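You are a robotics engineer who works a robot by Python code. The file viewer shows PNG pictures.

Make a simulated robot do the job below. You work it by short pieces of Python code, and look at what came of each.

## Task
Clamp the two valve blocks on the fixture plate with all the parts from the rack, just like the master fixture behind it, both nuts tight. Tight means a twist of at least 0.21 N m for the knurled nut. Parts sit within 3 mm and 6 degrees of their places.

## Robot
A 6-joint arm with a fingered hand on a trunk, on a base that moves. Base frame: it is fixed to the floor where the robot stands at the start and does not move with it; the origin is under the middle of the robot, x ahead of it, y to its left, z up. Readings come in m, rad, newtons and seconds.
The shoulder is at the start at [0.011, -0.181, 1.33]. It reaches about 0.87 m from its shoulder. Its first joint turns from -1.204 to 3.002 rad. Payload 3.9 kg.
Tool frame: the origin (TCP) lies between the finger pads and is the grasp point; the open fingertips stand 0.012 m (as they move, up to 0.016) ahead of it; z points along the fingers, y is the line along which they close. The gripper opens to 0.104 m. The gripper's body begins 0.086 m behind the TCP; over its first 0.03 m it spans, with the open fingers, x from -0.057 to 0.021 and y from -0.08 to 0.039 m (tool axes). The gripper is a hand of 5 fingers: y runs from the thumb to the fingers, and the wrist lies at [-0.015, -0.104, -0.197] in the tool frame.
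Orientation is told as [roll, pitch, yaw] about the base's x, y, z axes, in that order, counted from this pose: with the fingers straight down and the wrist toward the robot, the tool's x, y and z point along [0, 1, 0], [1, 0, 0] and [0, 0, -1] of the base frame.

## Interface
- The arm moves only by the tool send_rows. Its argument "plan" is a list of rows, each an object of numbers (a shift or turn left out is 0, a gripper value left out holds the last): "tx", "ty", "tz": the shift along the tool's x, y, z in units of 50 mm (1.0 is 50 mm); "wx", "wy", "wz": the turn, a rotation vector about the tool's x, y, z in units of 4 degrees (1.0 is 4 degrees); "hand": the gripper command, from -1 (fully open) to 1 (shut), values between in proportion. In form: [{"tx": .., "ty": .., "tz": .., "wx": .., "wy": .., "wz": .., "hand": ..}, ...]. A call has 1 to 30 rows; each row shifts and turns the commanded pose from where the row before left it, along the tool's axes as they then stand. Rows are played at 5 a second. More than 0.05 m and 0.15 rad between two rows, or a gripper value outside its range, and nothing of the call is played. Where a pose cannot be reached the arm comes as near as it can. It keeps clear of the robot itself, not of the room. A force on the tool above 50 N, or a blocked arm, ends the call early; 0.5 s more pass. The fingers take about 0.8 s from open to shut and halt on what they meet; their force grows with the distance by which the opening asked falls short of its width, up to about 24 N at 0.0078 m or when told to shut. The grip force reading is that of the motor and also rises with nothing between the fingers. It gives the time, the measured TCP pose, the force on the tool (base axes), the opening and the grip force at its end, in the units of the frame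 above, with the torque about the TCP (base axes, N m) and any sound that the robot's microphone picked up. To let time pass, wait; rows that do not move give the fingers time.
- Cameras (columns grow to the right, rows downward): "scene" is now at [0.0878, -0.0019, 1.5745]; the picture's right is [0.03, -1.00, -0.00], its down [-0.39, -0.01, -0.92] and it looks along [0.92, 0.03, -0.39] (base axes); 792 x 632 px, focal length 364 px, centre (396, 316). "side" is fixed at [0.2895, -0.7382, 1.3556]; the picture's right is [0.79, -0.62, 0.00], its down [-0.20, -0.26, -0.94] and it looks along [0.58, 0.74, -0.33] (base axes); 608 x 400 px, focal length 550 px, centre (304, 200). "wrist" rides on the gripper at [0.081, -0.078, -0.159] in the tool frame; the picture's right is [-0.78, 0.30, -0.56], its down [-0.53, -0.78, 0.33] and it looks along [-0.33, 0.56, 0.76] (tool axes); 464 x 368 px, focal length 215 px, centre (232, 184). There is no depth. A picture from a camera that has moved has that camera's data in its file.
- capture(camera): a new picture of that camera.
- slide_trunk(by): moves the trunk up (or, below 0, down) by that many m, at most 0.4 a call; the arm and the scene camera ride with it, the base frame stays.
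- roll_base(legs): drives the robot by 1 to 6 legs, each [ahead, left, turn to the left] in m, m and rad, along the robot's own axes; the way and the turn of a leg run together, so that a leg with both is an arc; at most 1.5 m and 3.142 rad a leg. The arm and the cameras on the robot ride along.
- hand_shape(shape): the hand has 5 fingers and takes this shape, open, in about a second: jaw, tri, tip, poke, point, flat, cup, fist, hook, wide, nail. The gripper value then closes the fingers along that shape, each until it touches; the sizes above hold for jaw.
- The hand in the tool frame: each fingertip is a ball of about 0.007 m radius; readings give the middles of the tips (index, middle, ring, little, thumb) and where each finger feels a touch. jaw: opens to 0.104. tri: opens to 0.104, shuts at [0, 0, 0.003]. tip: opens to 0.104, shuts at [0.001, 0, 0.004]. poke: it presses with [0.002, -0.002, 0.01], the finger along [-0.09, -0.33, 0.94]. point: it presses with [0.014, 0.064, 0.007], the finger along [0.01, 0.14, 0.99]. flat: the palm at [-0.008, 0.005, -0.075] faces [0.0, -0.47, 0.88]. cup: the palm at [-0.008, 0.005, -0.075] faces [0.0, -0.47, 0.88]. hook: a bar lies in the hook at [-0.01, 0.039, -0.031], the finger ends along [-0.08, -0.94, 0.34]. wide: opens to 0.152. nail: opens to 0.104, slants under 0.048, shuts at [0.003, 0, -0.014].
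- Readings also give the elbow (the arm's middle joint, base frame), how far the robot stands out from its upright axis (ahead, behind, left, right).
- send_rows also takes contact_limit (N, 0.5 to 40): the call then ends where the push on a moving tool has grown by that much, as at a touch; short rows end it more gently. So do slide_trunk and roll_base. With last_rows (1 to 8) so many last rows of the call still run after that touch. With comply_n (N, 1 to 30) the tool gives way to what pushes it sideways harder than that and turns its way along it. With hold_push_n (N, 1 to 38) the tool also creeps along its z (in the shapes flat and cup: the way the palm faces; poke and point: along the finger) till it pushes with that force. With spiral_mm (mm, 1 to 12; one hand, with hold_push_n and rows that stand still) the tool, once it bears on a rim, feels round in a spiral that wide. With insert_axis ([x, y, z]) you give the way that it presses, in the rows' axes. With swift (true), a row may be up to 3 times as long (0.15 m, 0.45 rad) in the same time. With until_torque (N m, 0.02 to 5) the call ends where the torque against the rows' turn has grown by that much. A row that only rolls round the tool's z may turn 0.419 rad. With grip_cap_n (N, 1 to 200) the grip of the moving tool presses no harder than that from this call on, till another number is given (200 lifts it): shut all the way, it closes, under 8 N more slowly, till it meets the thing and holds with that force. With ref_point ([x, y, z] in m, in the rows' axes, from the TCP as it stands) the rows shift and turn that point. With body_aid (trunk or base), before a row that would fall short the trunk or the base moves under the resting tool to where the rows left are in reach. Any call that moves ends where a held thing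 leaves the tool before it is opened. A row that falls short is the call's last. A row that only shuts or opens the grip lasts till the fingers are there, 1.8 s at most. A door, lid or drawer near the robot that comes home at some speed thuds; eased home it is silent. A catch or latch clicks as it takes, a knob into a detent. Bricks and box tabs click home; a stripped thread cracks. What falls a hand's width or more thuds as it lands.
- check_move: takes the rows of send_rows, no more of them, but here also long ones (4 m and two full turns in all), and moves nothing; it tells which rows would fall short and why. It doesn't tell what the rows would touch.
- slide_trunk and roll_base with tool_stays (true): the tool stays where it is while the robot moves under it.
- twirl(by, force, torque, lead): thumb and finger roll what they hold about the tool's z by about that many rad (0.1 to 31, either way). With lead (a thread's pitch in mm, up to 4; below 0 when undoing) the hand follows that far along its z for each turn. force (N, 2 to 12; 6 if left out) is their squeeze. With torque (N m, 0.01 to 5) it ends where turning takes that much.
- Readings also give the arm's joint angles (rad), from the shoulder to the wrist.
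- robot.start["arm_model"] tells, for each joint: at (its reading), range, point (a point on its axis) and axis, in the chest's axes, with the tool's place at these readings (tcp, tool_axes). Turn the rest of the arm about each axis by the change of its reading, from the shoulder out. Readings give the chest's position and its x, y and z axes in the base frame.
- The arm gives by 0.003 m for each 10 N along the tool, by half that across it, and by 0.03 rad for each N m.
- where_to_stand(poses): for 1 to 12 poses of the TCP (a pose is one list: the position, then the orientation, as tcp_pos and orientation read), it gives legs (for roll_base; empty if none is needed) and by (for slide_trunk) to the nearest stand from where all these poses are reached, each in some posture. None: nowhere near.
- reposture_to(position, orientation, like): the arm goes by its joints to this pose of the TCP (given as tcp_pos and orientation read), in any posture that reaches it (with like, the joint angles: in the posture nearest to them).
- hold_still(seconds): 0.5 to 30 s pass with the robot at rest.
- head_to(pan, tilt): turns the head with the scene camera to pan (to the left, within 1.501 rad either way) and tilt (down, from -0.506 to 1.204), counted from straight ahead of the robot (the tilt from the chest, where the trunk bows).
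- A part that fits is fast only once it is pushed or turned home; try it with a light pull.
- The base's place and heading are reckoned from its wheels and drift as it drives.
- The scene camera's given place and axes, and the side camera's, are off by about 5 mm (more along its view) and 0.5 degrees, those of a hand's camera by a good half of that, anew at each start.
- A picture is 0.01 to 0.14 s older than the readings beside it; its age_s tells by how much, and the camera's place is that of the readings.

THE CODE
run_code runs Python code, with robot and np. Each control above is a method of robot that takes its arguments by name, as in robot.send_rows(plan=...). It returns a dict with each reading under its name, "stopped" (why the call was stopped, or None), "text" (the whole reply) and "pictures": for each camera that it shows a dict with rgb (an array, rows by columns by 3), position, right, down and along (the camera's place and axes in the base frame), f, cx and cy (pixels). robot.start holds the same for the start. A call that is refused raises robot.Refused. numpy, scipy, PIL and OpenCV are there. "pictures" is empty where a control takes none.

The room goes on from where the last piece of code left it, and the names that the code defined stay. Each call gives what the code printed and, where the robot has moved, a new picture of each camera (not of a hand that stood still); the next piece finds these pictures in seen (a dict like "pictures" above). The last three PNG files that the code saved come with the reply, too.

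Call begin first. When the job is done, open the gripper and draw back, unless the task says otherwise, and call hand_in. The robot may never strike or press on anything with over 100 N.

Request:
begin()

```text
The code runs in /workdir/runs/start0.
clock: 0.0
tcp_pos: [0.4485, -0.24, 1.209]
orientation: [0.001, 0.0, 0.001]
wrist_force: [-0.5, 0.0, -0.4]
moment: [-0.02, 0.01, 0.04]
opening: 0.1036
grasp_force: 0.0
shape: jaw
fingertips: [[0.0059, 0.0584, 0.0031], [-0.0108, 0.059, 0.004], [-0.028, 0.059, -0.0001], [-0.043, 0.0573, -0.0193], [0.0, -0.0584, 0.0021]]
joint angles: [-0.255, 2.557, 0.0, 2.365, 1.045, -0.408, 1.653]
elbow: [0.1094, -0.3627, 1.5892]
trunk travel left (down, up): [-0.432, 0.025]
robot x, y, heading: [0.0014, -0.0018, 0.001]
stands out: [0.525, 0.314, 0.291, 0.444]
chest position: [-0.0288, -0.0036, 1.3291]
chest axes: [[1.0, 0.0, -0.0028], [0.0, 1.0, 0.0029], [0.0028, -0.0029, 1.0]]
head pan, tilt: [0.028, 0.401]
at 0 s; pictures: scene, wrist, side
```

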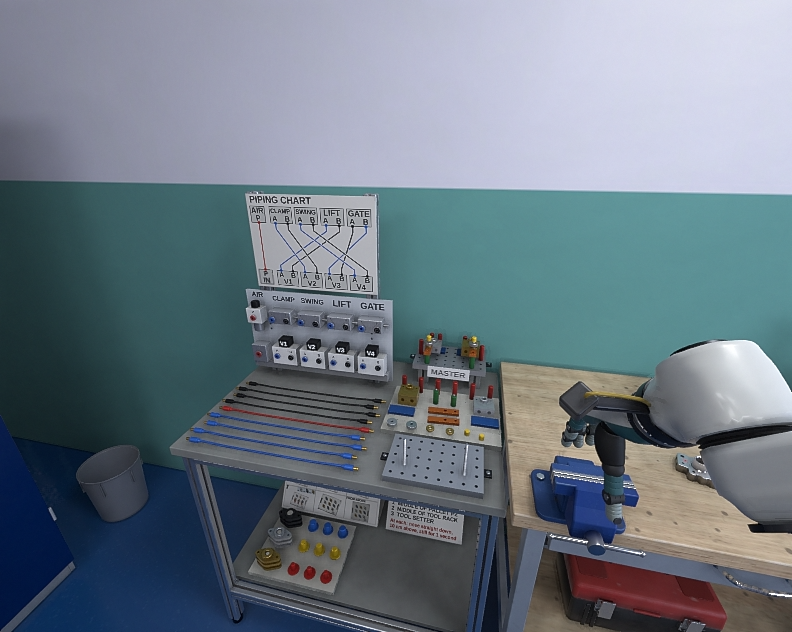

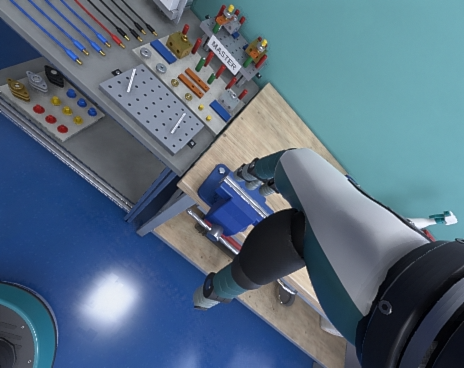

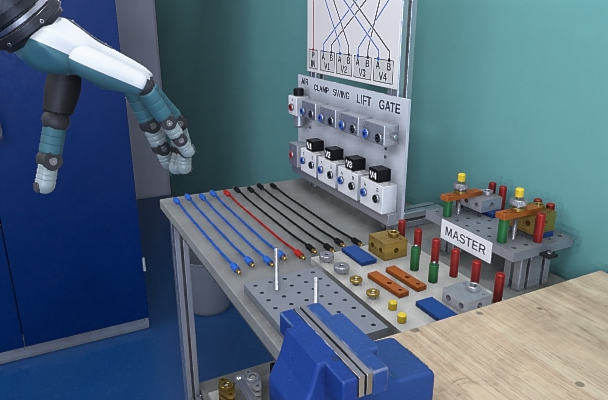

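```python
from PIL import Image
import json
print(robot.start.keys())
print(robot.start['arm_model'])
for k,p in robot.start['pictures'].items():
    print(k,{a:b for a,b in p.items() if a!='rgb'})
def crop(p,x0,y0,x1,y1,s,name):
    im=Image.fromarray(p['rgb'] if isinstance(p,dict) else p).crop((x0,y0,x1,y1)).resize((int((x1-x0)*s),int((y1-y0)*s)),Image.BICUBIC); im.save(name)
P=robot.start['pictures']
crop(P['scene'],370,320,520,510,6,'a.png')
crop(P['side'],230,160,600,360,3.5,'b.png')
```

```text
dict_keys(['stopped', 'text', 'clock', 'tcp_pos', 'orientation', 'wrist_force', 'moment', 'opening', 'grasp_force', 'shape', 'fingertips', 'joint angles', 'elbow', 'trunk travel left (down, up)', 'robot x, y, heading', 'stands out', 'chest position', 'chest axes', 'head pan, tilt', 'pictures', 'arm_model'])
{'at': [-0.25499, 2.55603, 0.0, 2.36492, 1.04563, -0.40788, 1.65265], 'range': [[-1.15192, 2.96706], [-0.40143, 2.56563], [0.0, 0.0], [0.03491, 2.51327], [-2.86234, 2.86234], [-2.00713, 2.00713], [-3.00197, 3.00197]], 'point': [[0.0394, -0.1078, 0.0014], [0.0394, -0.1775, 0.0016], [0.0603, -0.2321, 0.0818], [0.1378, -0.3596, 0.2615], [0.2141, -0.3331, 0.2], [0.372, -0.2471, 0.082], [0.4053, -0.2473, 0.0382]], 'axis': [[0.0, -1.0, 0.0029], [-0.9678, 0.0007, 0.2519], [0.0, 0.0, 0.0], [0.1392, 0.8349, 0.5324], [0.5286, 0.392, -0.7529], [0.7943, 0.0844, 0.6016], [0.604, -0.0036, -0.797]], 'slides': [False, False, False, False, False, False, False], 'tcp': [0.477, -0.233, -0.115], 'tool_axes': [[0.0, 1.0, -0.0045], [1.0, 0.0, 0.0027], [0.0027, -0.0045, -1.0]]}
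scene {'position': array([ 0.0878, -0.0019,  1.5745]), 'right': array([ 0.0272, -0.9996, -0.0029]), 'down': array([-0.3929, -0.008 , -0.9196]), 'along': array([ 0.9192,  0.0262, -0.3929]), 'f': 364.4, 'cx': 396.0, 'cy': 316.0, 'age_s': 0.124}
wrist {'position': array([ 0.3717, -0.1596,  1.3702]), 'right': array([ 0.2957, -0.7764,  0.5565]), 'down': array([-0.7773, -0.5342, -0.3323]), 'along': array([ 0.5553, -0.3344, -0.7615]), 'f': 215.3, 'cx': 232.0, 'cy': 184.0, 'age_s': 0.125}
side {'position': array([ 0.2895, -0.7382,  1.3556]), 'right': array([ 0.7884, -0.6151,  0.    ]), 'down': array([-0.2031, -0.2603, -0.9439]), 'along': array([ 0.5807,  0.7442, -0.3301]), 'f': 549.5, 'cx': 304.0, 'cy': 200.0, 'age_s': 0.112}
at 0 s; pictures: a.png, b.png
```

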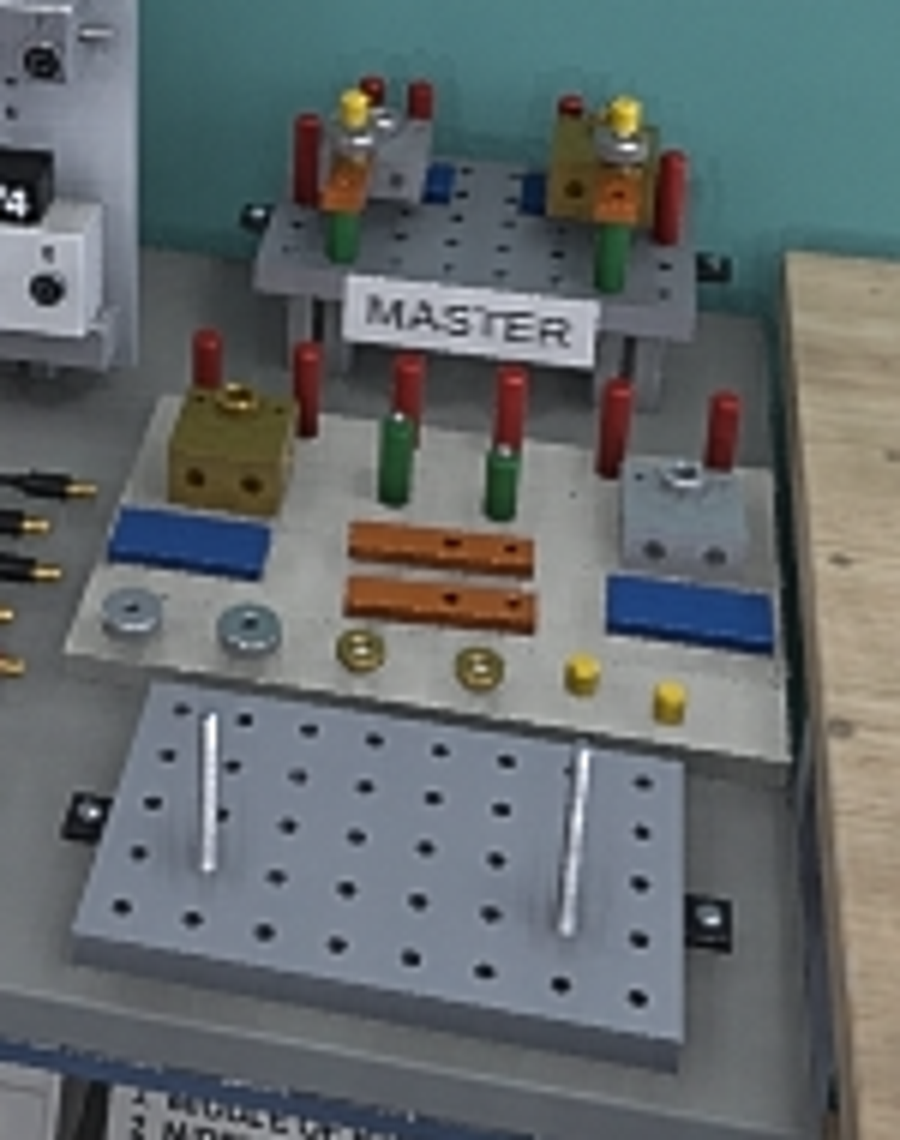

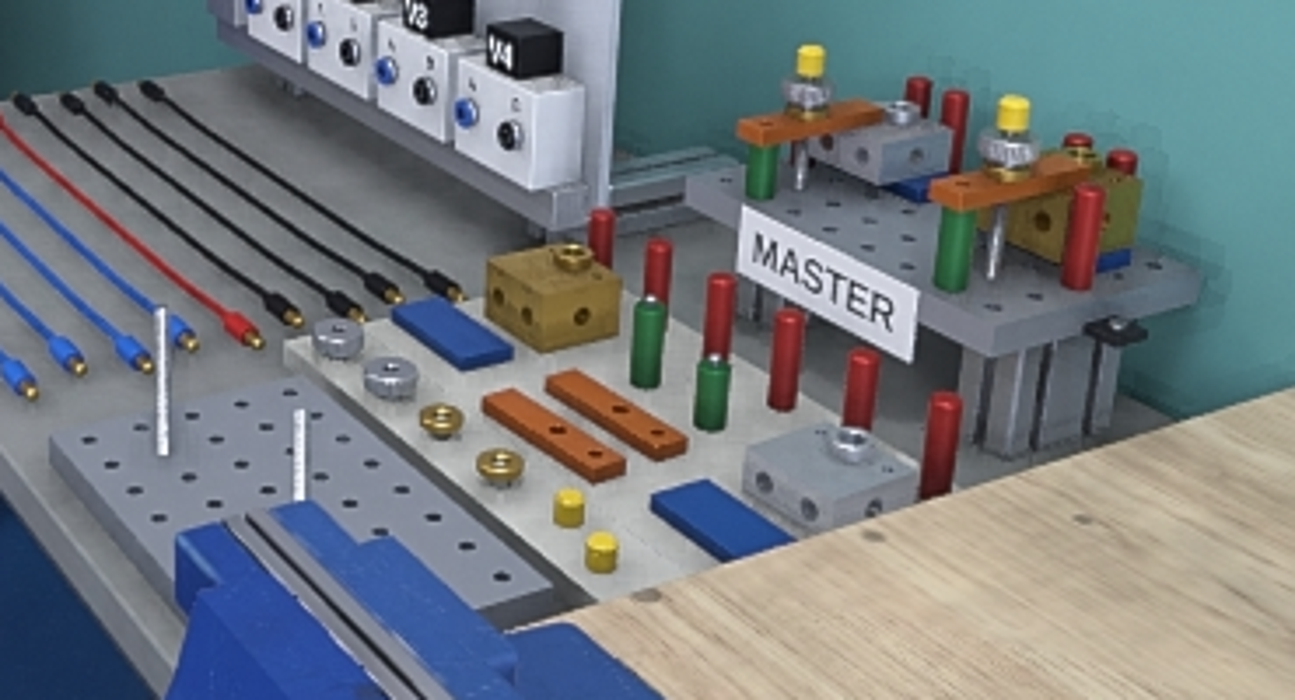

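```python
import time
from scipy.spatial.transform import Rotation as Rot
def ray(p,u,v):
    d=np.array(p['along'])+np.array(p['right'])*(u-p['cx'])/p['f']+np.array(p['down'])*(v-p['cy'])/p['f']
    return np.array(p['position']),d/np.linalg.norm(d)
def tri(*obs):
    A=np.zeros((3,3));b=np.zeros(3)
    for p,u,v in obs:
        o,d=ray(p,u,v);M=np.eye(3)-np.outer(d,d);A+=M;b+=M@o
    X=np.linalg.solve(A,b)
    return X,[np.linalg.norm(np.cross(X-ray(p,u,v)[0],ray(p,u,v)[1])) for p,u,v in obs]
def proj(p,X):
    d=np.array(X)-p['position'];z=d@p['along']
    return np.array([p['cx']+p['f']*(d@p['right'])/z,p['cy']+p['f']*(d@p['down'])/z]).T
def onz(p,u,v,z):
    o,d=ray(p,u,v);return o+d*(z-o[2])/d[2]
np.set_printoptions(precision=4,suppress=True,linewidth=160)
S=lambda x,y:(P['scene'],370+x/6,320+y/6)
D=lambda x,y:(P['side'],230+x/3.5,160+y/3.5)
for n,a,b in [('studL base',(208,872),(163,455)),('studL top',(210,714),(160,310)),('studR top',(582,745),(300,410)),('plate far left',(152,685),(290,375)),('plate near left',(75,932),(50,438)),('cap1',(582,664),(569,497)),('cap2',(669,692),(601,540)),('red1 top',(207,335),(602,213)),('red6 top',(725,397),(945,398)),('mcapL',(354,97),(811,49)),('mcapR',(626,102),(1014,101)),('nut1',(132,607),(338,330)),('m plate near right',(695,305),(990,322))]:
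    print(n,*tri(S(*a),D(*b)))
```

```text
studL base [ 0.7954 -0.0029  0.8649] [np.float64(0.005825127381809872), np.float64(0.00582512738180994)]
studL top [ 0.7959 -0.0032  0.9484] [np.float64(0.0048654769147651955), np.float64(0.004865476914764987)]
studR top [ 0.7683 -0.1498  0.9604] [np.float64(0.004646495640245252), np.float64(0.004646495640245192)]
plate far left [0.9031 0.0239 0.869 ] [np.float64(0.004657079921127711), np.float64(0.004657079921127464)]
plate near left [0.7611 0.0516 0.8643] [np.float64(0.00467137687178146), np.float64(0.004671376871781517)]
cap1 [ 0.9144 -0.1781  0.8772] [np.float64(0.005719589716588723), np.float64(0.005719589716589115)]
cap2 [ 0.8963 -0.2153  0.8774] [np.float64(0.005901064569418779), np.float64(0.00590106456941884)]
red1 top [ 1.1284 -0.0007  0.9192] [np.float64(0.005556956243098568), np.float64(0.005556956243098607)]
red6 top [ 1.0746 -0.2749  0.9194] [np.float64(0.005846440442528233), np.float64(0.005846440442528264)]
mcapL [ 1.2077 -0.0833  1.0285] [np.float64(0.0059591813821868594), np.float64(0.005959181382186591)]
mcapR [ 1.1786 -0.231   1.0408] [np.float64(0.005466838356755848), np.float64(0.00546683835675561)]
nut1 [0.9469 0.0347 0.8796] [np.float64(0.005516393326275286), np.float64(0.005516393326275039)]
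m plate near right [ 1.1227 -0.2663  0.9447] [np.float64(0.0046220230689518246), np.float64(0.004622023068951714)]
at 0 s; pictures: none, as the robot has not moved
```

```python
R0=np.array([[0,1,0],[1,0,0],[0,0,-1.]]).T
def o2R(o): return Rot.from_euler('xyz',o).as_matrix()@R0
def R2o(R): return Rot.from_matrix(R@R0.T).as_euler('xyz')
r=robot.head_to(pan=-0.1,tilt=1.0)
print(r['text'])
y=-0.19
for poses in ([[0.80,0.0,0.9,0,0,y],[0.77,-0.17,0.9,0,0,y],[1.13,0,0.9,0,0,y],[1.075,-0.275,0.9,0,0,y]],
              [[0.80,0.0,0.9,0,0,y],[0.77,-0.17,0.9,0,0,y],[1.13,0,0.9,0,0,y],[1.075,-0.275,0.9,0,0,y],[1.13,0,1.0,0,0,y],[1.075,-0.275,1.0,0,0,y],[0.8,0,1.05,0,0,y]]):
    try:
        print(robot.where_to_stand(poses=poses))
    except Exception as e: print(e)
```

```text
clock: 1.4
tcp_pos: [0.4482, -0.2401, 1.2092]
orientation: [0.001, 0.001, 0.001]
wrist_force: [-0.2, 0.0, -0.4]
moment: [0.0, 0.06, -0.02]
opening: 0.1036
grasp_force: 0.0
shape: jaw
fingertips: [[0.0059, 0.0584, 0.0031], [-0.0108, 0.059, 0.004], [-0.028, 0.059, -0.0001], [-0.043, 0.0573, -0.0193], [0.0, -0.0584, 0.0021]]
joint angles: [-0.253, 2.555, 0.0, 2.365, 1.049, -0.408, 1.649]
elbow: [0.1069, -0.3634, 1.5892]
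trunk travel left (down, up): [-0.432, 0.025]
robot x, y, heading: [0.0014, -0.0018, 0.001]
stands out: [0.524, 0.314, 0.291, 0.444]
chest position: [-0.0288, -0.0036, 1.3291]
chest axes: [[1.0, 0.0, -0.0028], [0.0, 1.0, 0.0029], [0.0028, -0.0029, 1.0]]
head pan, tilt: [-0.099, 1.0]
{'stopped': None, 'text': 'legs: None\nby: None', 'legs': None, 'by': None, 'pictures': {}}
{'stopped': None, 'text': 'legs: None\nby: None', 'legs': None, 'by': None, 'pictures': {}}
at 1 s; pictures: scene, wrist, side
```

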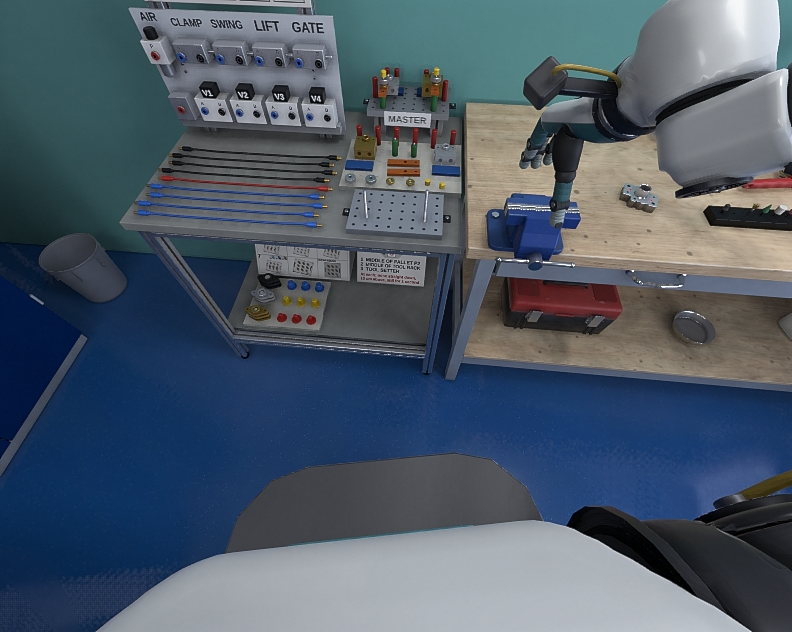

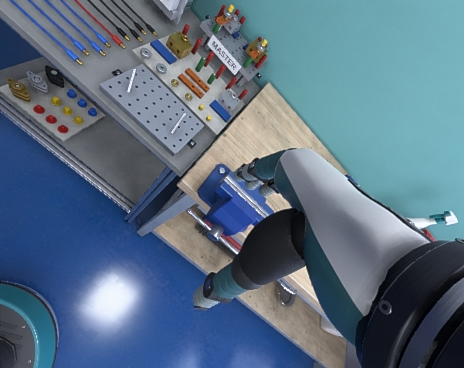

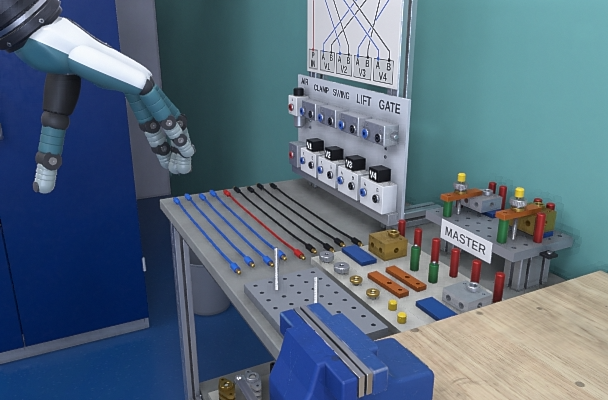

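```python
p=seen['scene']; p1=p
print({a:b for a,b in p.items() if a!='rgb'})
for n,u,v,z in [('table FL',122,222,0.85),('table FR',462,248,0.85),('table BR',460,110,0.85),('leg FL',246,357,0),('leg FR',428,374,0),('bench leg',450,379,0),('base fr',455,454,0.3),('base fl',310,466,0.3),('base fr',455,454,0.2),('base fl',310,466,0.2)]:
    print(n,onz(p,u,v,z))
print('vice jaw L',tri((p,507,208),(P['side'],299,307)))
print('vice handle',tri((p,536,265),(P['wrist'],211,235)))
print('bench BL',tri((p,466,103),(P['wrist'],269,82)))
print('bench FL',tri((p,466,248),(P['wrist'],177,183)))
for pose in [[0.80,0.0,0.9,0,0,y],[0.77,-0.17,0.9,0,0,y],[0.95,0,0.9,0,0,y],[1.0,-0.1,0.9,0,0,y],[1.05,-0.1,0.9,0,0,y],[1.13,0,0.9,0,0,y],[1.075,-0.275,0.9,0,0,y],[1.13,0,0.9,0,-0.3,y],[1.13,0,0.9,0,0,y+0.6]]:
    r=robot.where_to_stand(poses=[pose]); print(pose,r['legs'],r['by'])
```

```text
{'position': array([ 0.063 , -0.0115,  1.5228]), 'right': array([-0.0986, -0.9951, -0.0026]), 'down': array([-0.8391,  0.0846, -0.5374]), 'along': array([ 0.535 , -0.0508, -0.8433]), 'f': 364.4, 'cx': 396.0, 'cy': 316.0, 'age_s': 0.12}
table FL [0.8534 0.6353 0.85  ]
table FR [ 0.6727 -0.2349  0.85  ]
table BR [ 1.2991 -0.3522  0.85  ]
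leg FL [0.8747 0.6099 0.    ]
leg FR [ 0.7068 -0.2159  0.    ]
bench leg [ 0.6732 -0.3101  0.    ]
base fr [ 0.298  -0.2215  0.3   ]
base fl [0.3077 0.2401 0.3   ]
base fr [ 0.3172 -0.2387  0.2   ]
base fl [0.3277 0.2606 0.2   ]
vice jaw L (array([ 0.6256, -0.2917,  1.0217]), [np.float64(0.007506381524454765), np.float64(0.007506381524454977)])
vice handle (array([ 0.5418, -0.3548,  0.924 ]), [np.float64(0.0029626877515581003), np.float64(0.002962687751558187)])
bench BL (array([ 1.2315, -0.3494,  0.9147]), [np.float64(0.006060088139498607), np.float64(0.006060088139498766)])
bench FL (array([ 0.6227, -0.2275,  0.9032]), [np.float64(0.001455878037089123), np.float64(0.0014558780370891305)])
[0.8, 0.0, 0.9, 0, 0, -0.19] [[0.225, 0.075, 0.0]] -0.1
[0.77, -0.17, 0.9, 0, 0, -0.19] [[0.15, 0.0, 0.0]] -0.1
[0.95, 0, 0.9, 0, 0, -0.19] [[0.375, 0.075, 0.0]] -0.1
[1.0, -0.1, 0.9, 0, 0, -0.19] [[0.375, 0.075, 0.0]] -0.1
[1.05, -0.1, 0.9, 0, 0, -0.19] [[0.45, 0.075, 0.0]] -0.1
[1.13, 0, 0.9, 0, 0, -0.19] [[0.45, 0.15, 0.0]] -0.3
[1.075, -0.275, 0.9, 0, 0, -0.19] [[0.375, -0.075, 0.0]] -0.3
[1.13, 0, 0.9, 0, -0.3, -0.19] [[0.45, 0.075, 0.0]] -0.2
[1.13, 0, 0.9, 0, 0, 0.41] [[0.45, 0.075, 0.0]] -0.3
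at 1 s; pictures: scene, wrist, side
```

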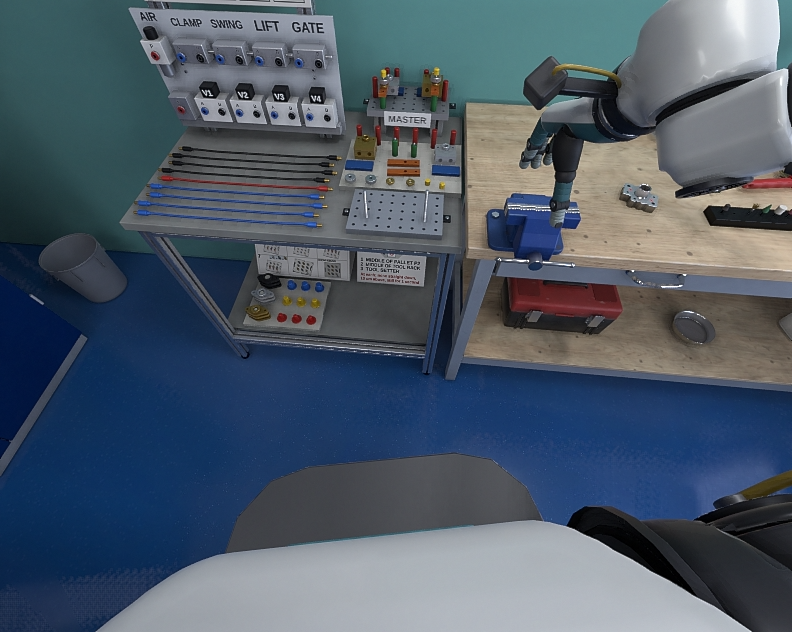

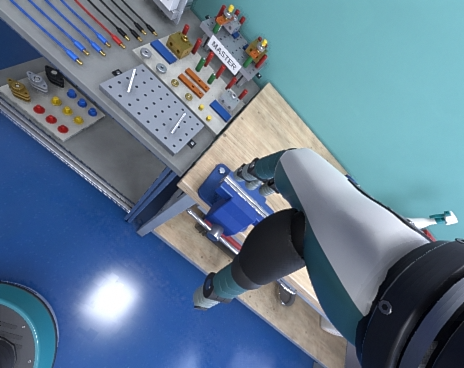

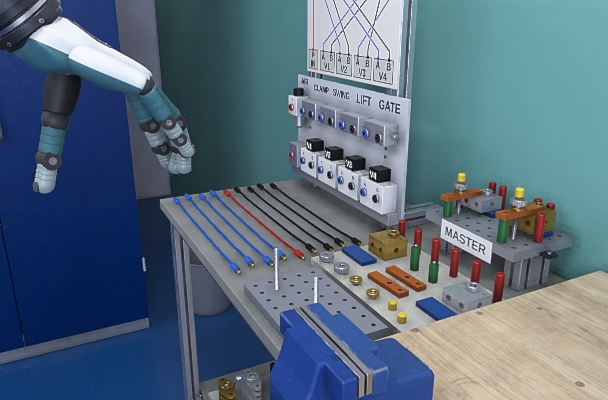

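```python
AM=robot.start['arm_model']
q0=np.array(AM['at']);QR=np.array(AM['range']);AP=np.array(AM['point']);AX=np.array(AM['axis'])
def fk(q,full=False):
    R=np.eye(3);t=np.zeros(3);pts=[]
    for i in range(7):
        pts.append(R@AP[i]+t)
        if i==2: continue
        Ri=Rot.from_rotvec(AX[i]/np.linalg.norm(AX[i])*(q[i]-q0[i])).as_matrix()
        t=t+R@(AP[i]-Ri@AP[i]);R=R@Ri
    pos=R@np.array(AM['tcp'])+t;Rt=R@np.array(AM['tool_axes']).T
    return (pos,Rt,np.array(pts)) if full else (pos,Rt)
def short(r):
    return {k:r[k] for k in ['stopped','clock','tcp_pos','orientation','joint angles','elbow','chest position','chest axes','stands out','trunk travel left (down, up)','robot x, y, heading'] if k in r}
TR=[]
r=robot.hold_still(seconds=0.5); TR.append(r)
C=np.array(r['chest axes']).T; pos,Rt=fk(r['joint angles']); print(C@pos+r['chest position'],r['tcp_pos'],R2o(C@Rt))
r=robot.slide_trunk(by=-0.1); TR.append(r); print(short(r))
```

```text
[ 0.4479 -0.2365  1.2127] [0.4482, -0.2401, 1.2092] [-0.0011 -0.0005  0.0001]
{'stopped': None, 'clock': 3.7, 'tcp_pos': [0.4498, -0.2395, 1.1095], 'orientation': [0.001, 0.0, 0.001], 'joint angles': [-0.18, 2.527, 0.0, 2.402, 1.063, -0.442, 1.627], 'elbow': [0.11, -0.3723, 1.4866], 'chest position': [-0.0182, -0.0031, 1.2273], 'chest axes': [[0.9991, 0.0001, -0.0427], [0.0, 1.0, 0.0026], [0.0427, -0.0026, 0.9991]], 'stands out': [0.524, 0.314, 0.291, 0.452], 'trunk travel left (down, up)': [-0.332, 0.125], 'robot x, y, heading': [0.0014, -0.0018, 0.001]}
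at 4 s; pictures: scene, wrist, side
```

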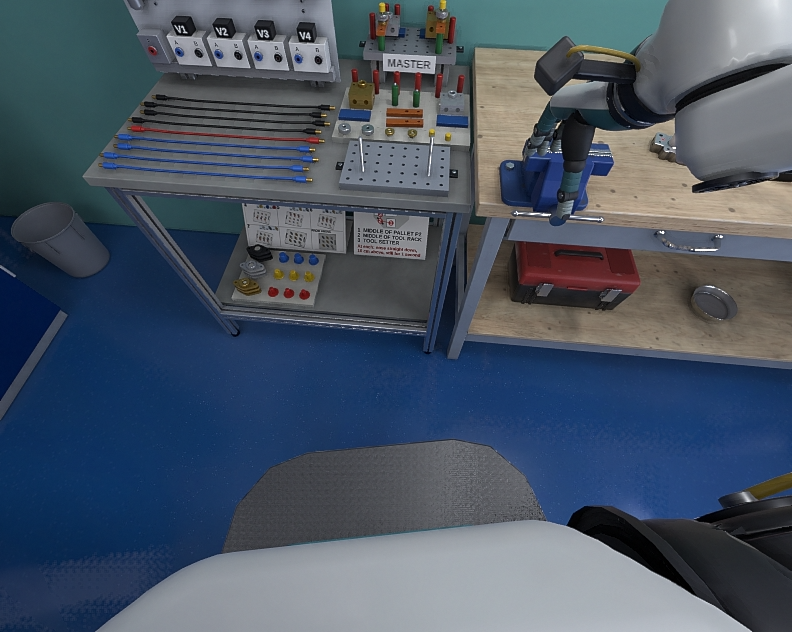

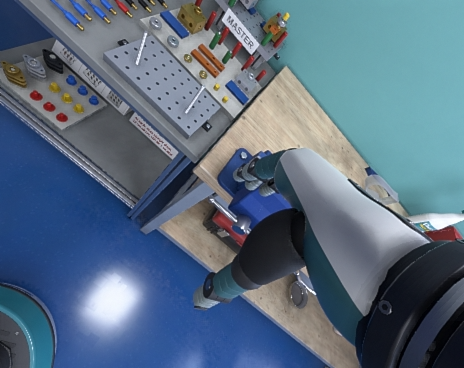

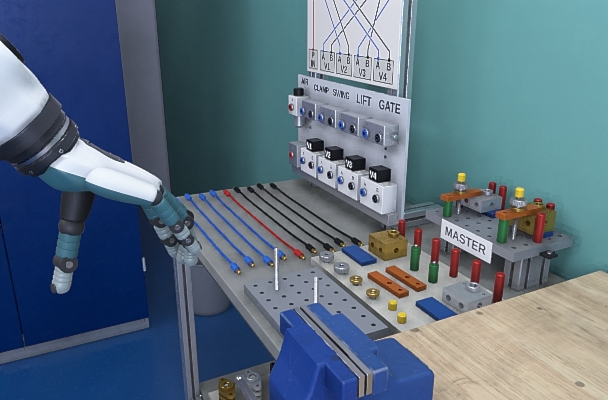

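```python
for by in (-0.1,-0.1,-0.1):
    r=robot.slide_trunk(by=by,tool_stays=True); TR.append(r); print(short(r))
    if r['stopped']: break
```

```text
{'stopped': None, 'clock': 4.8, 'tcp_pos': [0.4483, -0.2409, 1.1102], 'orientation': [0.001, 0.0, 0.001], 'joint angles': [-0.105, 2.573, 0.0, 2.405, 1.203, -0.41, 1.536], 'elbow': [0.1003, -0.3591, 1.4793], 'chest position': [-0.0145, -0.0034, 1.2088], 'chest axes': [[0.9984, 0.0002, -0.0562], [0.0, 1.0, 0.0029], [0.0562, -0.0029, 0.9984]], 'stands out': [0.525, 0.314, 0.291, 0.438], 'trunk travel left (down, up)': [-0.313, 0.144], 'robot x, y, heading': [0.0014, -0.0018, 0.001]}
{'stopped': None, 'clock': 5.7, 'tcp_pos': [0.4481, -0.24, 1.1085], 'orientation': [0.001, 0.0, 0.001], 'joint angles': [-0.087, 2.576, 0.0, 2.409, 1.236, -0.41, 1.51], 'elbow': [0.0966, -0.3608, 1.4763], 'chest position': [-0.0139, -0.0033, 1.2044], 'chest axes': [[0.9982, 0.0002, -0.0596], [0.0, 1.0, 0.0028], [0.0596, -0.0028, 0.9982]], 'stands out': [0.524, 0.314, 0.291, 0.437], 'trunk travel left (down, up)': [-0.307, 0.15], 'robot x, y, heading': [0.0014, -0.0018, 0.001]}
{'stopped': None, 'clock': 6.3, 'tcp_pos': [0.4469, -0.2416, 1.1087], 'orientation': [0.0, -0.01, 0.0], 'joint angles': [-0.072, 2.567, 0.0, 2.414, 1.232, -0.419, 1.508], 'elbow': [0.0942, -0.3604, 1.4715], 'chest position': [-0.0125, -0.0034, 1.2], 'chest axes': [[0.998, 0.0002, -0.0627], [0.0, 1.0, 0.0029], [0.0627, -0.0029, 0.998]], 'stands out': [0.524, 0.314, 0.291, 0.44], 'trunk travel left (down, up)': [-0.303, 0.154], 'robot x, y, heading': [0.0014, -0.0018, 0.001]}
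at 6 s; pictures: scene, wrist, side
```

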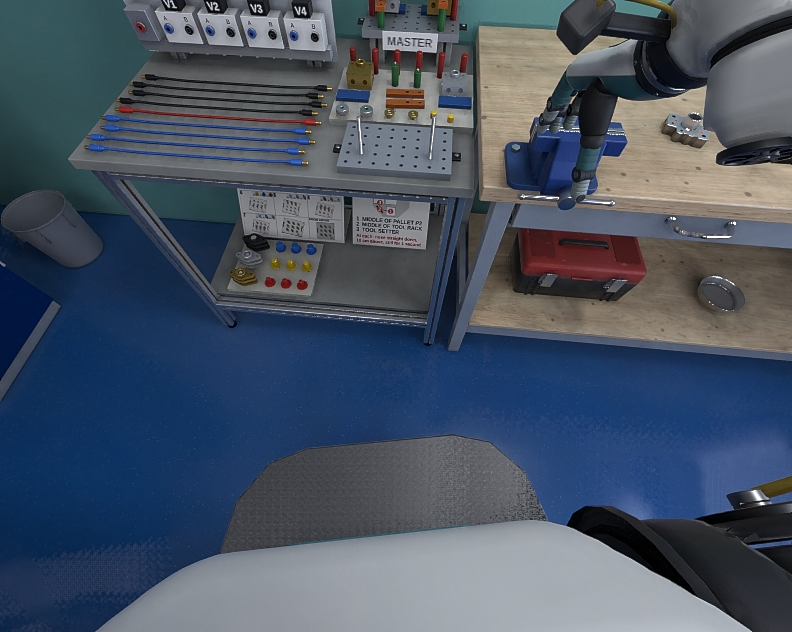

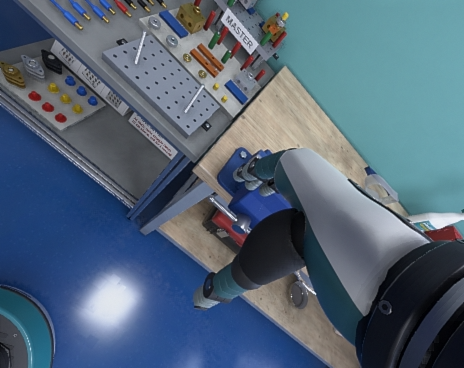

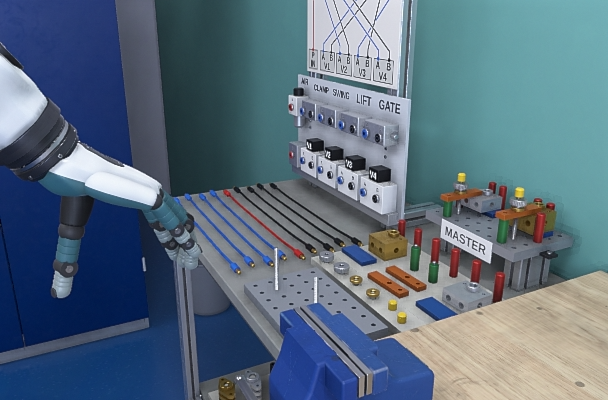

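```python
from scipy.optimize import least_squares
IDX=[0,1,3,4,5,6]
def rodr(a,th):
    K=np.array([[0,-a[2],a[1]],[a[2],0,-a[0]],[-a[1],a[0],0]]);return np.eye(3)+np.sin(th)*K+(1-np.cos(th))*K@K
AXn=[a/np.linalg.norm(a) if np.linalg.norm(a)>0 else a for a in AX]
TA=np.array(AM['tool_axes']).T; U_,_,V_=np.linalg.svd(TA); TA=U_@V_
def fkJ(q):
    R=np.eye(3);t=np.zeros(3);ps=[];ax=[]
    for i in IDX:
        ps.append(R@AP[i]+t);ax.append(R@AXn[i])
        Ri=rodr(AXn[i],q[i]-q0[i]);t=t+R@(AP[i]-Ri@AP[i]);R=R@Ri
    pos=R@np.array(AM['tcp'])+t;ps=np.array(ps);ax=np.array(ax)
    J=np.vstack([np.cross(ax,pos-ps).T,ax.T])
    return pos,R@TA,J,ps
def ik(pos,R,qi,it=40):
    q=np.array(qi,float).copy()
    for k in range(it):
        p_,R_,J,_=fkJ(q)
        e=np.r_[pos-p_,0.2*Rot.from_matrix(R@R_.T).as_rotvec()]
        if np.linalg.norm(e)<1e-4: return q,True
        J=J.copy();J[3:]*=0.2
        dq=np.linalg.solve(J.T@J+1e-4*np.eye(6),J.T@e); m=np.abs(dq).max()
        if m>0.4: dq*=0.4/m
        q[IDX]=np.clip(q[IDX]+dq,QR[IDX,0],QR[IDX,1])
    return q,False
def margin(q): return np.min(np.minimum(q[IDX]-QR[IDX,0],QR[IDX,1]-q[IDX]))
rng=np.random.default_rng(0)
def allik(pos,R,n=25):
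    out=[]
    for k in range(n):
        qi=QR[:,0]+rng.random(7)*(QR[:,1]-QR[:,0])
        q,ok=ik(pos,R,qi)
        if ok and not any(np.abs(q-o).max()<0.05 for o in out): out.append(q)
    return out
for x in (0.4,0.5,0.6,0.7):
  for yy in (-0.3,-0.15,0.0):
    for z in (-0.33,):
        sols=allik(np.array([x,yy,z]),o2R([0,0,0]))
        print(x,yy,z)
        for q in sols: print('    ',q,'m',round(margin(q),2),'elbow',fkJ(q)[3][2])
```

```text
0.4 -0.3 -0.33
     [-0.1938  1.2819  0.      2.1334 -2.2853  1.0132 -2.495 ] m 0.38 elbow [ 0.0506 -0.495  -0.0957]
     [-0.205   0.6824  0.      2.387   0.4358 -1.4272  0.4842] m 0.13 elbow [ 0.0165 -0.387  -0.2553]
     [-0.7841  1.7436  0.      2.3429  0.2028 -0.7555  1.5989] m 0.17 elbow [ 0.1008 -0.5034  0.0218]
0.4 -0.15 -0.33
     [ 0.0176  0.3466  0.      2.3533 -2.8588  1.6906 -2.8959] m 0.0 elbow [ 0.0749 -0.2908 -0.3087]
0.4 0.0 -0.33
0.5 -0.3 -0.33
     [ 0.1994  0.3524  0.      2.0406  0.3189 -1.569   0.1588] m 0.44 elbow [ 0.1303 -0.2926 -0.2965]
     [ 0.2102  0.7761  0.      1.8291 -2.4255  1.3256 -2.9549] m 0.05 elbow [ 0.118  -0.41   -0.2224]
     [-0.9336  2.302   0.      1.9696 -0.0196 -0.4025  2.3219] m 0.22 elbow [ 0.2348 -0.4235  0.1098]
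0.5 -0.15 -0.33
     [ 0.26   -0.3274  0.      2.0053 -0.3005 -1.5993 -0.134 ] m 0.07 elbow [ 0.1489 -0.072  -0.2938]
0.5 0.0 -0.33
0.6 -0.3 -0.33
     [ 0.5029  0.2192  0.      1.6186  0.2203 -1.4747  0.012 ] m 0.53 elbow [ 0.2213 -0.2503 -0.2667]
0.6 -0.15 -0.33
     [ 0.5073 -0.2169  0.      1.616  -0.2135 -1.4767 -0.0081] m 0.18 elbow [ 0.2226 -0.1071 -0.2665]
0.6 0.0 -0.33
0.7 -0.3 -0.33
     [ 0.8397  0.1484  0.      1.038   0.1565 -1.2381 -0.0785] m 0.55 elbow [ 0.3031 -0.227  -0.1944]
     [ 0.8516  0.3723  0.      0.9059 -2.7398  1.1583  2.8948] m 0.11 elbow [ 0.2911 -0.2984 -0.1785]
0.7 -0.15 -0.33
     [ 0.8057 -0.1499  0.      1.0841 -0.1536 -1.2495  0.0748] m 0.25 elbow [ 0.2962 -0.1287 -0.2035]
0.7 0.0 -0.33
at 6 s; pictures: none, as the robot has not moved
```

```python
r=robot.slide_trunk(by=0.11); print(short(r))
r=robot.roll_base(legs=[[0.0,0.28,0.0],[0,0,-0.2]]); print(short(r))
r=robot.head_to(pan=-0.25,tilt=0.7)
```

```text
{'stopped': None, 'clock': 8.2, 'tcp_pos': [0.4404, -0.2415, 1.2318], 'orientation': [0.007, -0.039, 0.002], 'joint angles': [-0.113, 2.576, 0.0, 2.395, 1.234, -0.401, 1.506], 'elbow': [0.0757, -0.3597, 1.5848], 'chest position': [-0.0279, -0.0043, 1.3105], 'chest axes': [[1.0, 0.0, -0.0066], [0.0, 1.0, 0.0032], [0.0066, -0.0032, 1.0]], 'stands out': [0.515, 0.314, 0.291, 0.438], 'trunk travel left (down, up)': [-0.413, 0.044], 'robot x, y, heading': [0.0014, -0.0018, 0.001]}
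{'stopped': None, 'clock': 11.5, 'tcp_pos': [0.3813, -0.0471, 1.2342], 'orientation': [0.004, -0.041, -0.203], 'joint angles': [-0.112, 2.578, 0.0, 2.393, 1.241, -0.4, 1.501], 'elbow': [-0.0008, -0.0858, 1.5857], 'chest position': [-0.0293, 0.2805, 1.3107], 'chest axes': [[0.9791, -0.2031, -0.0061], [0.2031, 0.9792, 0.0027], [0.0055, -0.0038, 1.0]], 'stands out': [0.515, 0.304, 0.284, 0.436], 'trunk travel left (down, up)': [-0.413, 0.044], 'robot x, y, heading': [-0.0043, 0.2819, -0.206]}
at 13 s; pictures: scene, wrist, side
```

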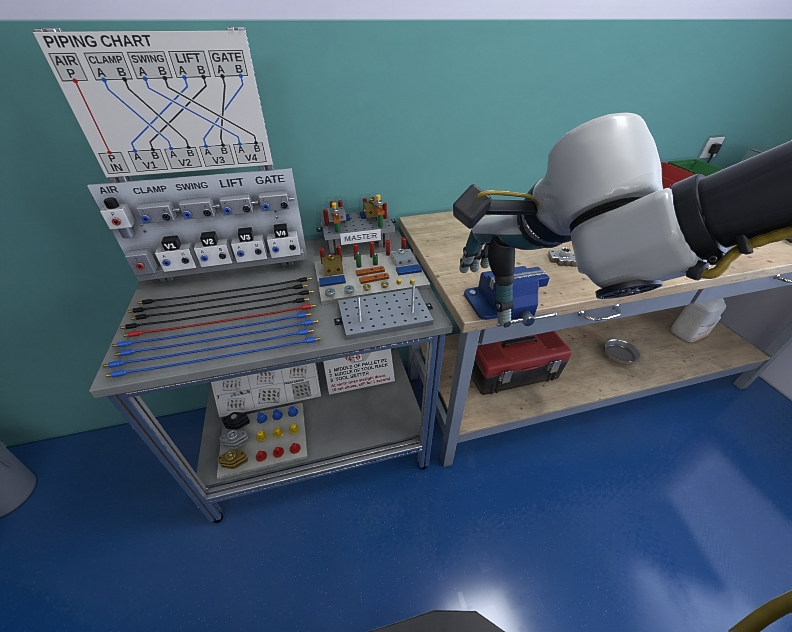

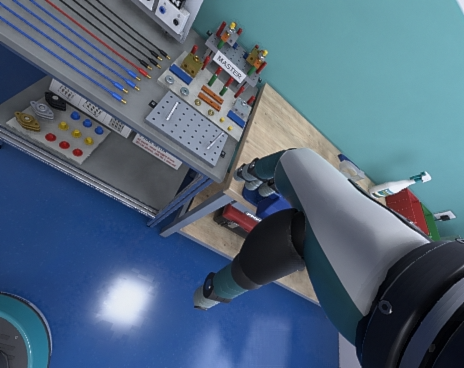

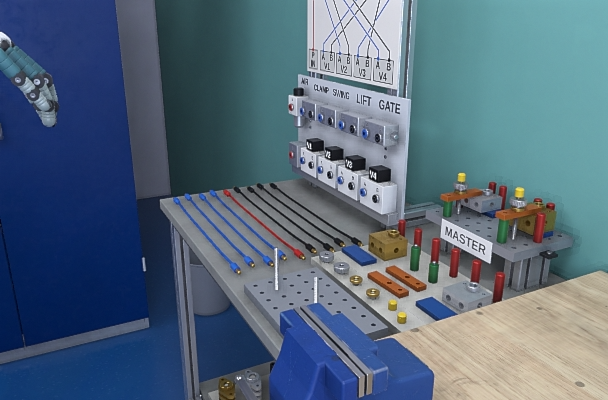

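```python
qd=np.array([0.5029,0.2192,0.,1.6186,0.2203,-1.4747,0.012])
for z in (-0.44,-0.38,-0.32,-0.25,-0.18):
    print('z',z)
    for yy in (0.0,-0.05,-0.1,-0.18,-0.25,-0.32,-0.4):
        s=''
        for x in np.arange(0.36,0.81,0.04):
            q,ok=ik(np.array([x,yy,z]),o2R([0,0,0]),qd)
            s+=' %4.2f'%margin(q) if ok else '  -- '
        print('%5.2f'%yy,s)
print(np.arange(0.36,0.81,0.04))
C=np.array(r['chest axes']).T;c=np.array(r['chest position'])
tp=np.array([0.58,-0.26,-0.25]);q,ok=ik(tp,o2R([0,0,0]),qd);print(q,ok)
r=robot.reposture_to(position=list(C@tp+c),orientation=[0,0,-0.204],like=list(q));print(short(r))
```

```text
z -0.44
 0.00   --   --   --   --   --   --   --   --  0.02  --   --   -- 
-0.05   --   --   --   --   --   --   --  0.05 0.09 0.13  --   -- 
-0.10   --   --   --   --  0.01 0.06 0.10 0.14 0.17 0.20  --   -- 
-0.18  0.13 0.17 0.20 0.23 0.25 0.27 0.29 0.30 0.32 0.33  --   -- 
-0.25  0.26 0.36 0.48 0.50 0.48 0.47 0.46 0.46 0.45 0.44  --   -- 
-0.32  0.31 0.40 0.51 0.64 0.71 0.67 0.63 0.60 0.58  --   --   -- 
-0.40  0.46 0.52 0.62 0.75 0.89 0.86 0.80 0.75 0.53  --   --   -- 
z -0.38
 0.00   --   --   --   --   --   --   --   --   --  0.04  --   -- 
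-0.05   --   --   --   --   --   --   --  0.01 0.06 0.10  --   -- 
-0.10   --   --   --   --   --  0.02 0.07 0.11 0.15 0.18  --   -- 
-0.18  0.07 0.12 0.17 0.20 0.23 0.26 0.28 0.30 0.31 0.32  --   -- 
-0.25  0.10 0.21 0.34 0.47 0.50 0.48 0.47 0.46 0.45 0.45  --   -- 
-0.32  0.16 0.25 0.37 0.50 0.62 0.64 0.66 0.62 0.59 0.57  --   -- 
-0.40   --   --  0.48 0.61 0.76 0.74 0.76 0.78 0.73  --   --   -- 
z -0.32
 0.00   --   --   --   --   --   --   --   --   --  0.01  --   -- 
-0.05   --   --   --   --   --   --   --   --  0.04 0.09  --   -- 
-0.10   --   --   --   --   --   --  0.05 0.09 0.14 0.17 0.20  -- 
-0.18  0.01 0.08 0.13 0.18 0.22 0.25 0.27 0.29 0.30 0.32 0.33  -- 
-0.25   --  0.10 0.23 0.32 0.36 0.41 0.48 0.47 0.46 0.45 0.42  -- 
-0.32   --  0.13 0.25 0.40 0.45 0.47 0.52 0.59 0.60 0.58  --   -- 
-0.40   --   --   --  0.50 0.64 0.60 0.61 0.67 0.75 0.50  --   -- 
z -0.25
 0.00   --   --   --   --   --   --   --   --   --   --   --   -- 
-0.05   --   --   --   --   --   --   --   --  0.03 0.07 0.12  -- 
-0.10   --   --   --   --   --   --  0.03 0.08 0.12 0.16 0.19  -- 
-0.18   --  0.00 0.05 0.10 0.16 0.23 0.26 0.28 0.30 0.31 0.33  -- 
-0.25   --  0.00 0.04 0.09 0.15 0.22 0.30 0.39 0.46 0.45 0.44  -- 
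-0.32   --   --  0.16 0.29 0.26 0.29 0.35 0.43 0.53 0.58 0.36  -- 
-0.40   --   --   --  0.42 0.49 0.43 0.45 0.50 0.60 0.66  --   -- 
z -0.18
 0.00   --   --   --   --   --   --   --   --   --   --  0.05  -- 
-0.05   --   --   --   --   --   --   --   --  0.02 0.07 0.11  -- 
-0.10   --   --   --   --   --   --  0.02 0.08 0.12 0.16 0.19  -- 
-0.18   --   --   --   --   --  0.06 0.15 0.25 0.30 0.31 0.33  -- 
-0.25   --   --   --   --   --  0.04 0.14 0.24 0.36 0.45 0.45  -- 
-0.32   --   --  0.11 0.11 0.08 0.12 0.19 0.28 0.39 0.54 0.42  -- 
-0.40   --   --   --  0.39 0.32 0.27 0.29 0.36 0.47 0.65  --   -- 
[0.36 0.4  0.44 0.48 0.52 0.56 0.6  0.64 0.68 0.72 0.76 0.8 ]
[ 0.5853  0.1234  0.      1.8077  0.1274 -1.7456  0.0316] True
{'stopped': None, 'clock': 19.5, 'tcp_pos': [0.4854, -0.0902, 1.0561], 'orientation': [-0.001, -0.004, -0.208], 'joint angles': [0.578, 0.113, 0.0, 1.819, 0.108, -1.74, 0.028], 'elbow': [0.167, 0.0219, 1.055], 'chest position': [-0.0279, 0.281, 1.3127], 'chest axes': [[0.9792, -0.2029, -0.0068], [0.203, 0.9792, 0.0023], [0.0062, -0.0036, 1.0]], 'stands out': [0.627, 0.304, 0.284, 0.326], 'trunk travel left (down, up)': [-0.413, 0.044], 'robot x, y, heading': [-0.0043, 0.2819, -0.206]}
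at 20 s; pictures: scene, wrist, side
```

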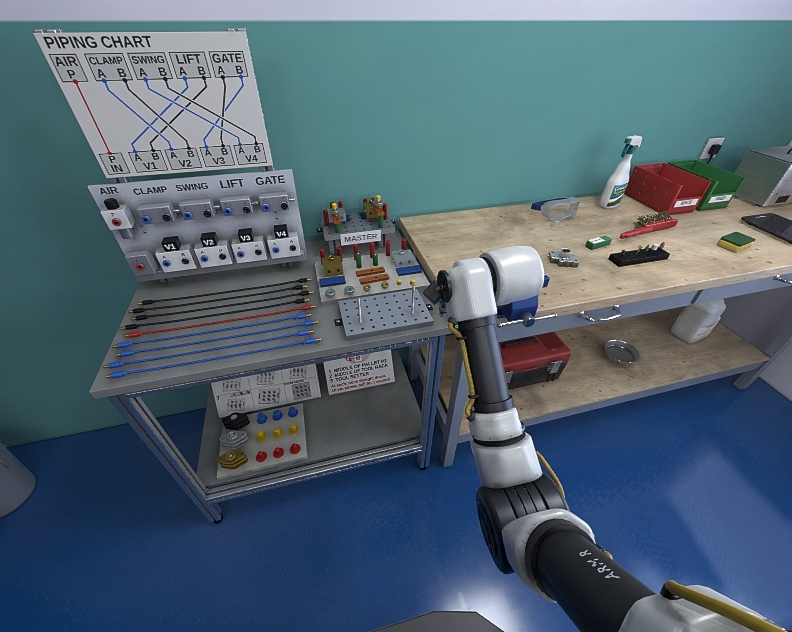

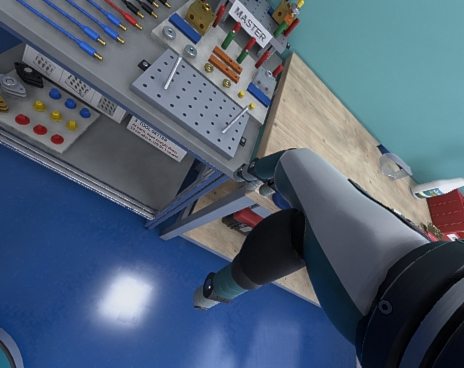

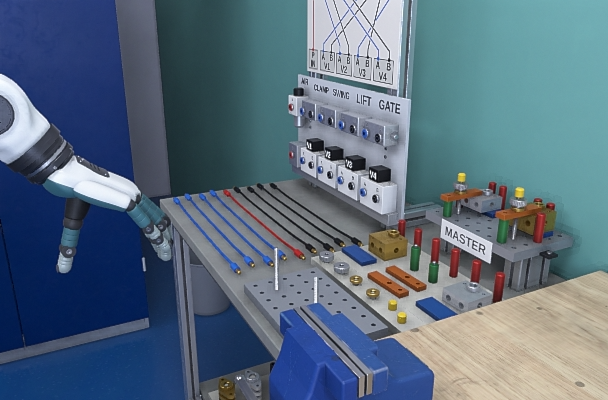

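```python
LAST={'r':r}
def upd(r):
    LAST['r']=r; return r
def cur():
    r=LAST['r']; return np.array(r['tcp_pos']),o2R(r['orientation'])
def mkrows(p0,R_0,p1,R_1,step=0.03,astep=0.1,hand=None,n=None):
    rv=Rot.from_matrix(R_0.T@R_1).as_rotvec()
    if n is None: n=max(1,int(np.ceil(max(np.linalg.norm(p1-p0)/step,np.linalg.norm(rv)/astep))))
    rows=[];R=R_0
    for k in range(n):
        d=R.T@(p1-p0)/n/0.05; w=np.degrees(rv/n)/4
        row=dict(tx=d[0],ty=d[1],tz=d[2],wx=w[0],wy=w[1],wz=w[2]); row={k:float(v) for k,v in row.items()}
        if hand is not None: row['hand']=float(hand)
        rows.append(row);R=R@Rot.from_rotvec(rv/n).as_matrix()
    return rows
def brief(r):
    s='t=%.1f stop=%s pos=%s ori=%s F=%s M=%s open=%s gf=%s'%(r['clock'],r['stopped'],r['tcp_pos'],r['orientation'],r['wrist_force'],r['moment'],r['opening'],r['grasp_force'])
    known={'stopped','text','clock','tcp_pos','orientation','wrist_force','moment','opening','grasp_force','shape','fingertips','joint angles','elbow','trunk travel left (down, up)','robot x, y, heading','stands out','chest position','chest axes','head pan, tilt','pictures'}
    ex={k:v for k,v in r.items() if k not in known}
    return s+(' '+str(ex) if ex else '')
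for sh in ('tri','tip','nail'):
    r=upd(robot.hand_shape(shape=sh)); print(sh,r['opening'],r['fingertips'])
    ims=[]
    for h in (0.0,0.5,0.75,1.0):
        r=upd(robot.send_rows(plan=[{'hand':h}])); print('  ',h,r['opening'],r['grasp_force'],r['fingertips'])
        if h==0.5:
            Image.fromarray(np.hstack([r['pictures']['wrist']['rgb'],r['pictures']['side']['rgb'][:368,:300]])).resize((1528,736),Image.BICUBIC).save(sh+'.png')
print(r['text'])
```

```text
tri 0.1021 [[0.0093, 0.0581, 0.0036], [-0.0093, 0.0588, 0.0041], [-0.0254, -0.0083, -0.0508], [-0.0358, -0.0094, -0.0569], [0.0, -0.0584, 0.0021]]
   0.0 0.0509 0.1 [[0.0089, 0.0331, 0.0035], [-0.0079, 0.0328, 0.0041], [-0.0246, -0.0074, -0.0548], [-0.0363, -0.0079, -0.0615], [-0.0001, -0.0338, 0.0027]]
   0.5 0.0252 0.0 [[0.0086, 0.0184, 0.0034], [-0.0093, 0.0197, 0.0038], [-0.0246, -0.0074, -0.0548], [-0.0363, -0.0079, -0.0615], [0.0006, -0.0205, 0.0034]]
Traceback (most recent call last):
  File "code10", line 28, in <module>
    Image.fromarray(np.hstack([r['pictures']['wrist']['rgb'],r['pictures']['side']['rgb'][:368,:300]])).resize((1528,736),Image.BICUBIC).save(sh+'.png')
                               ~~~~~~~~~~~~~^^^^^^^^^
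KeyError: 'wrist'
at 23 s; pictures: scene, wrist, side
```

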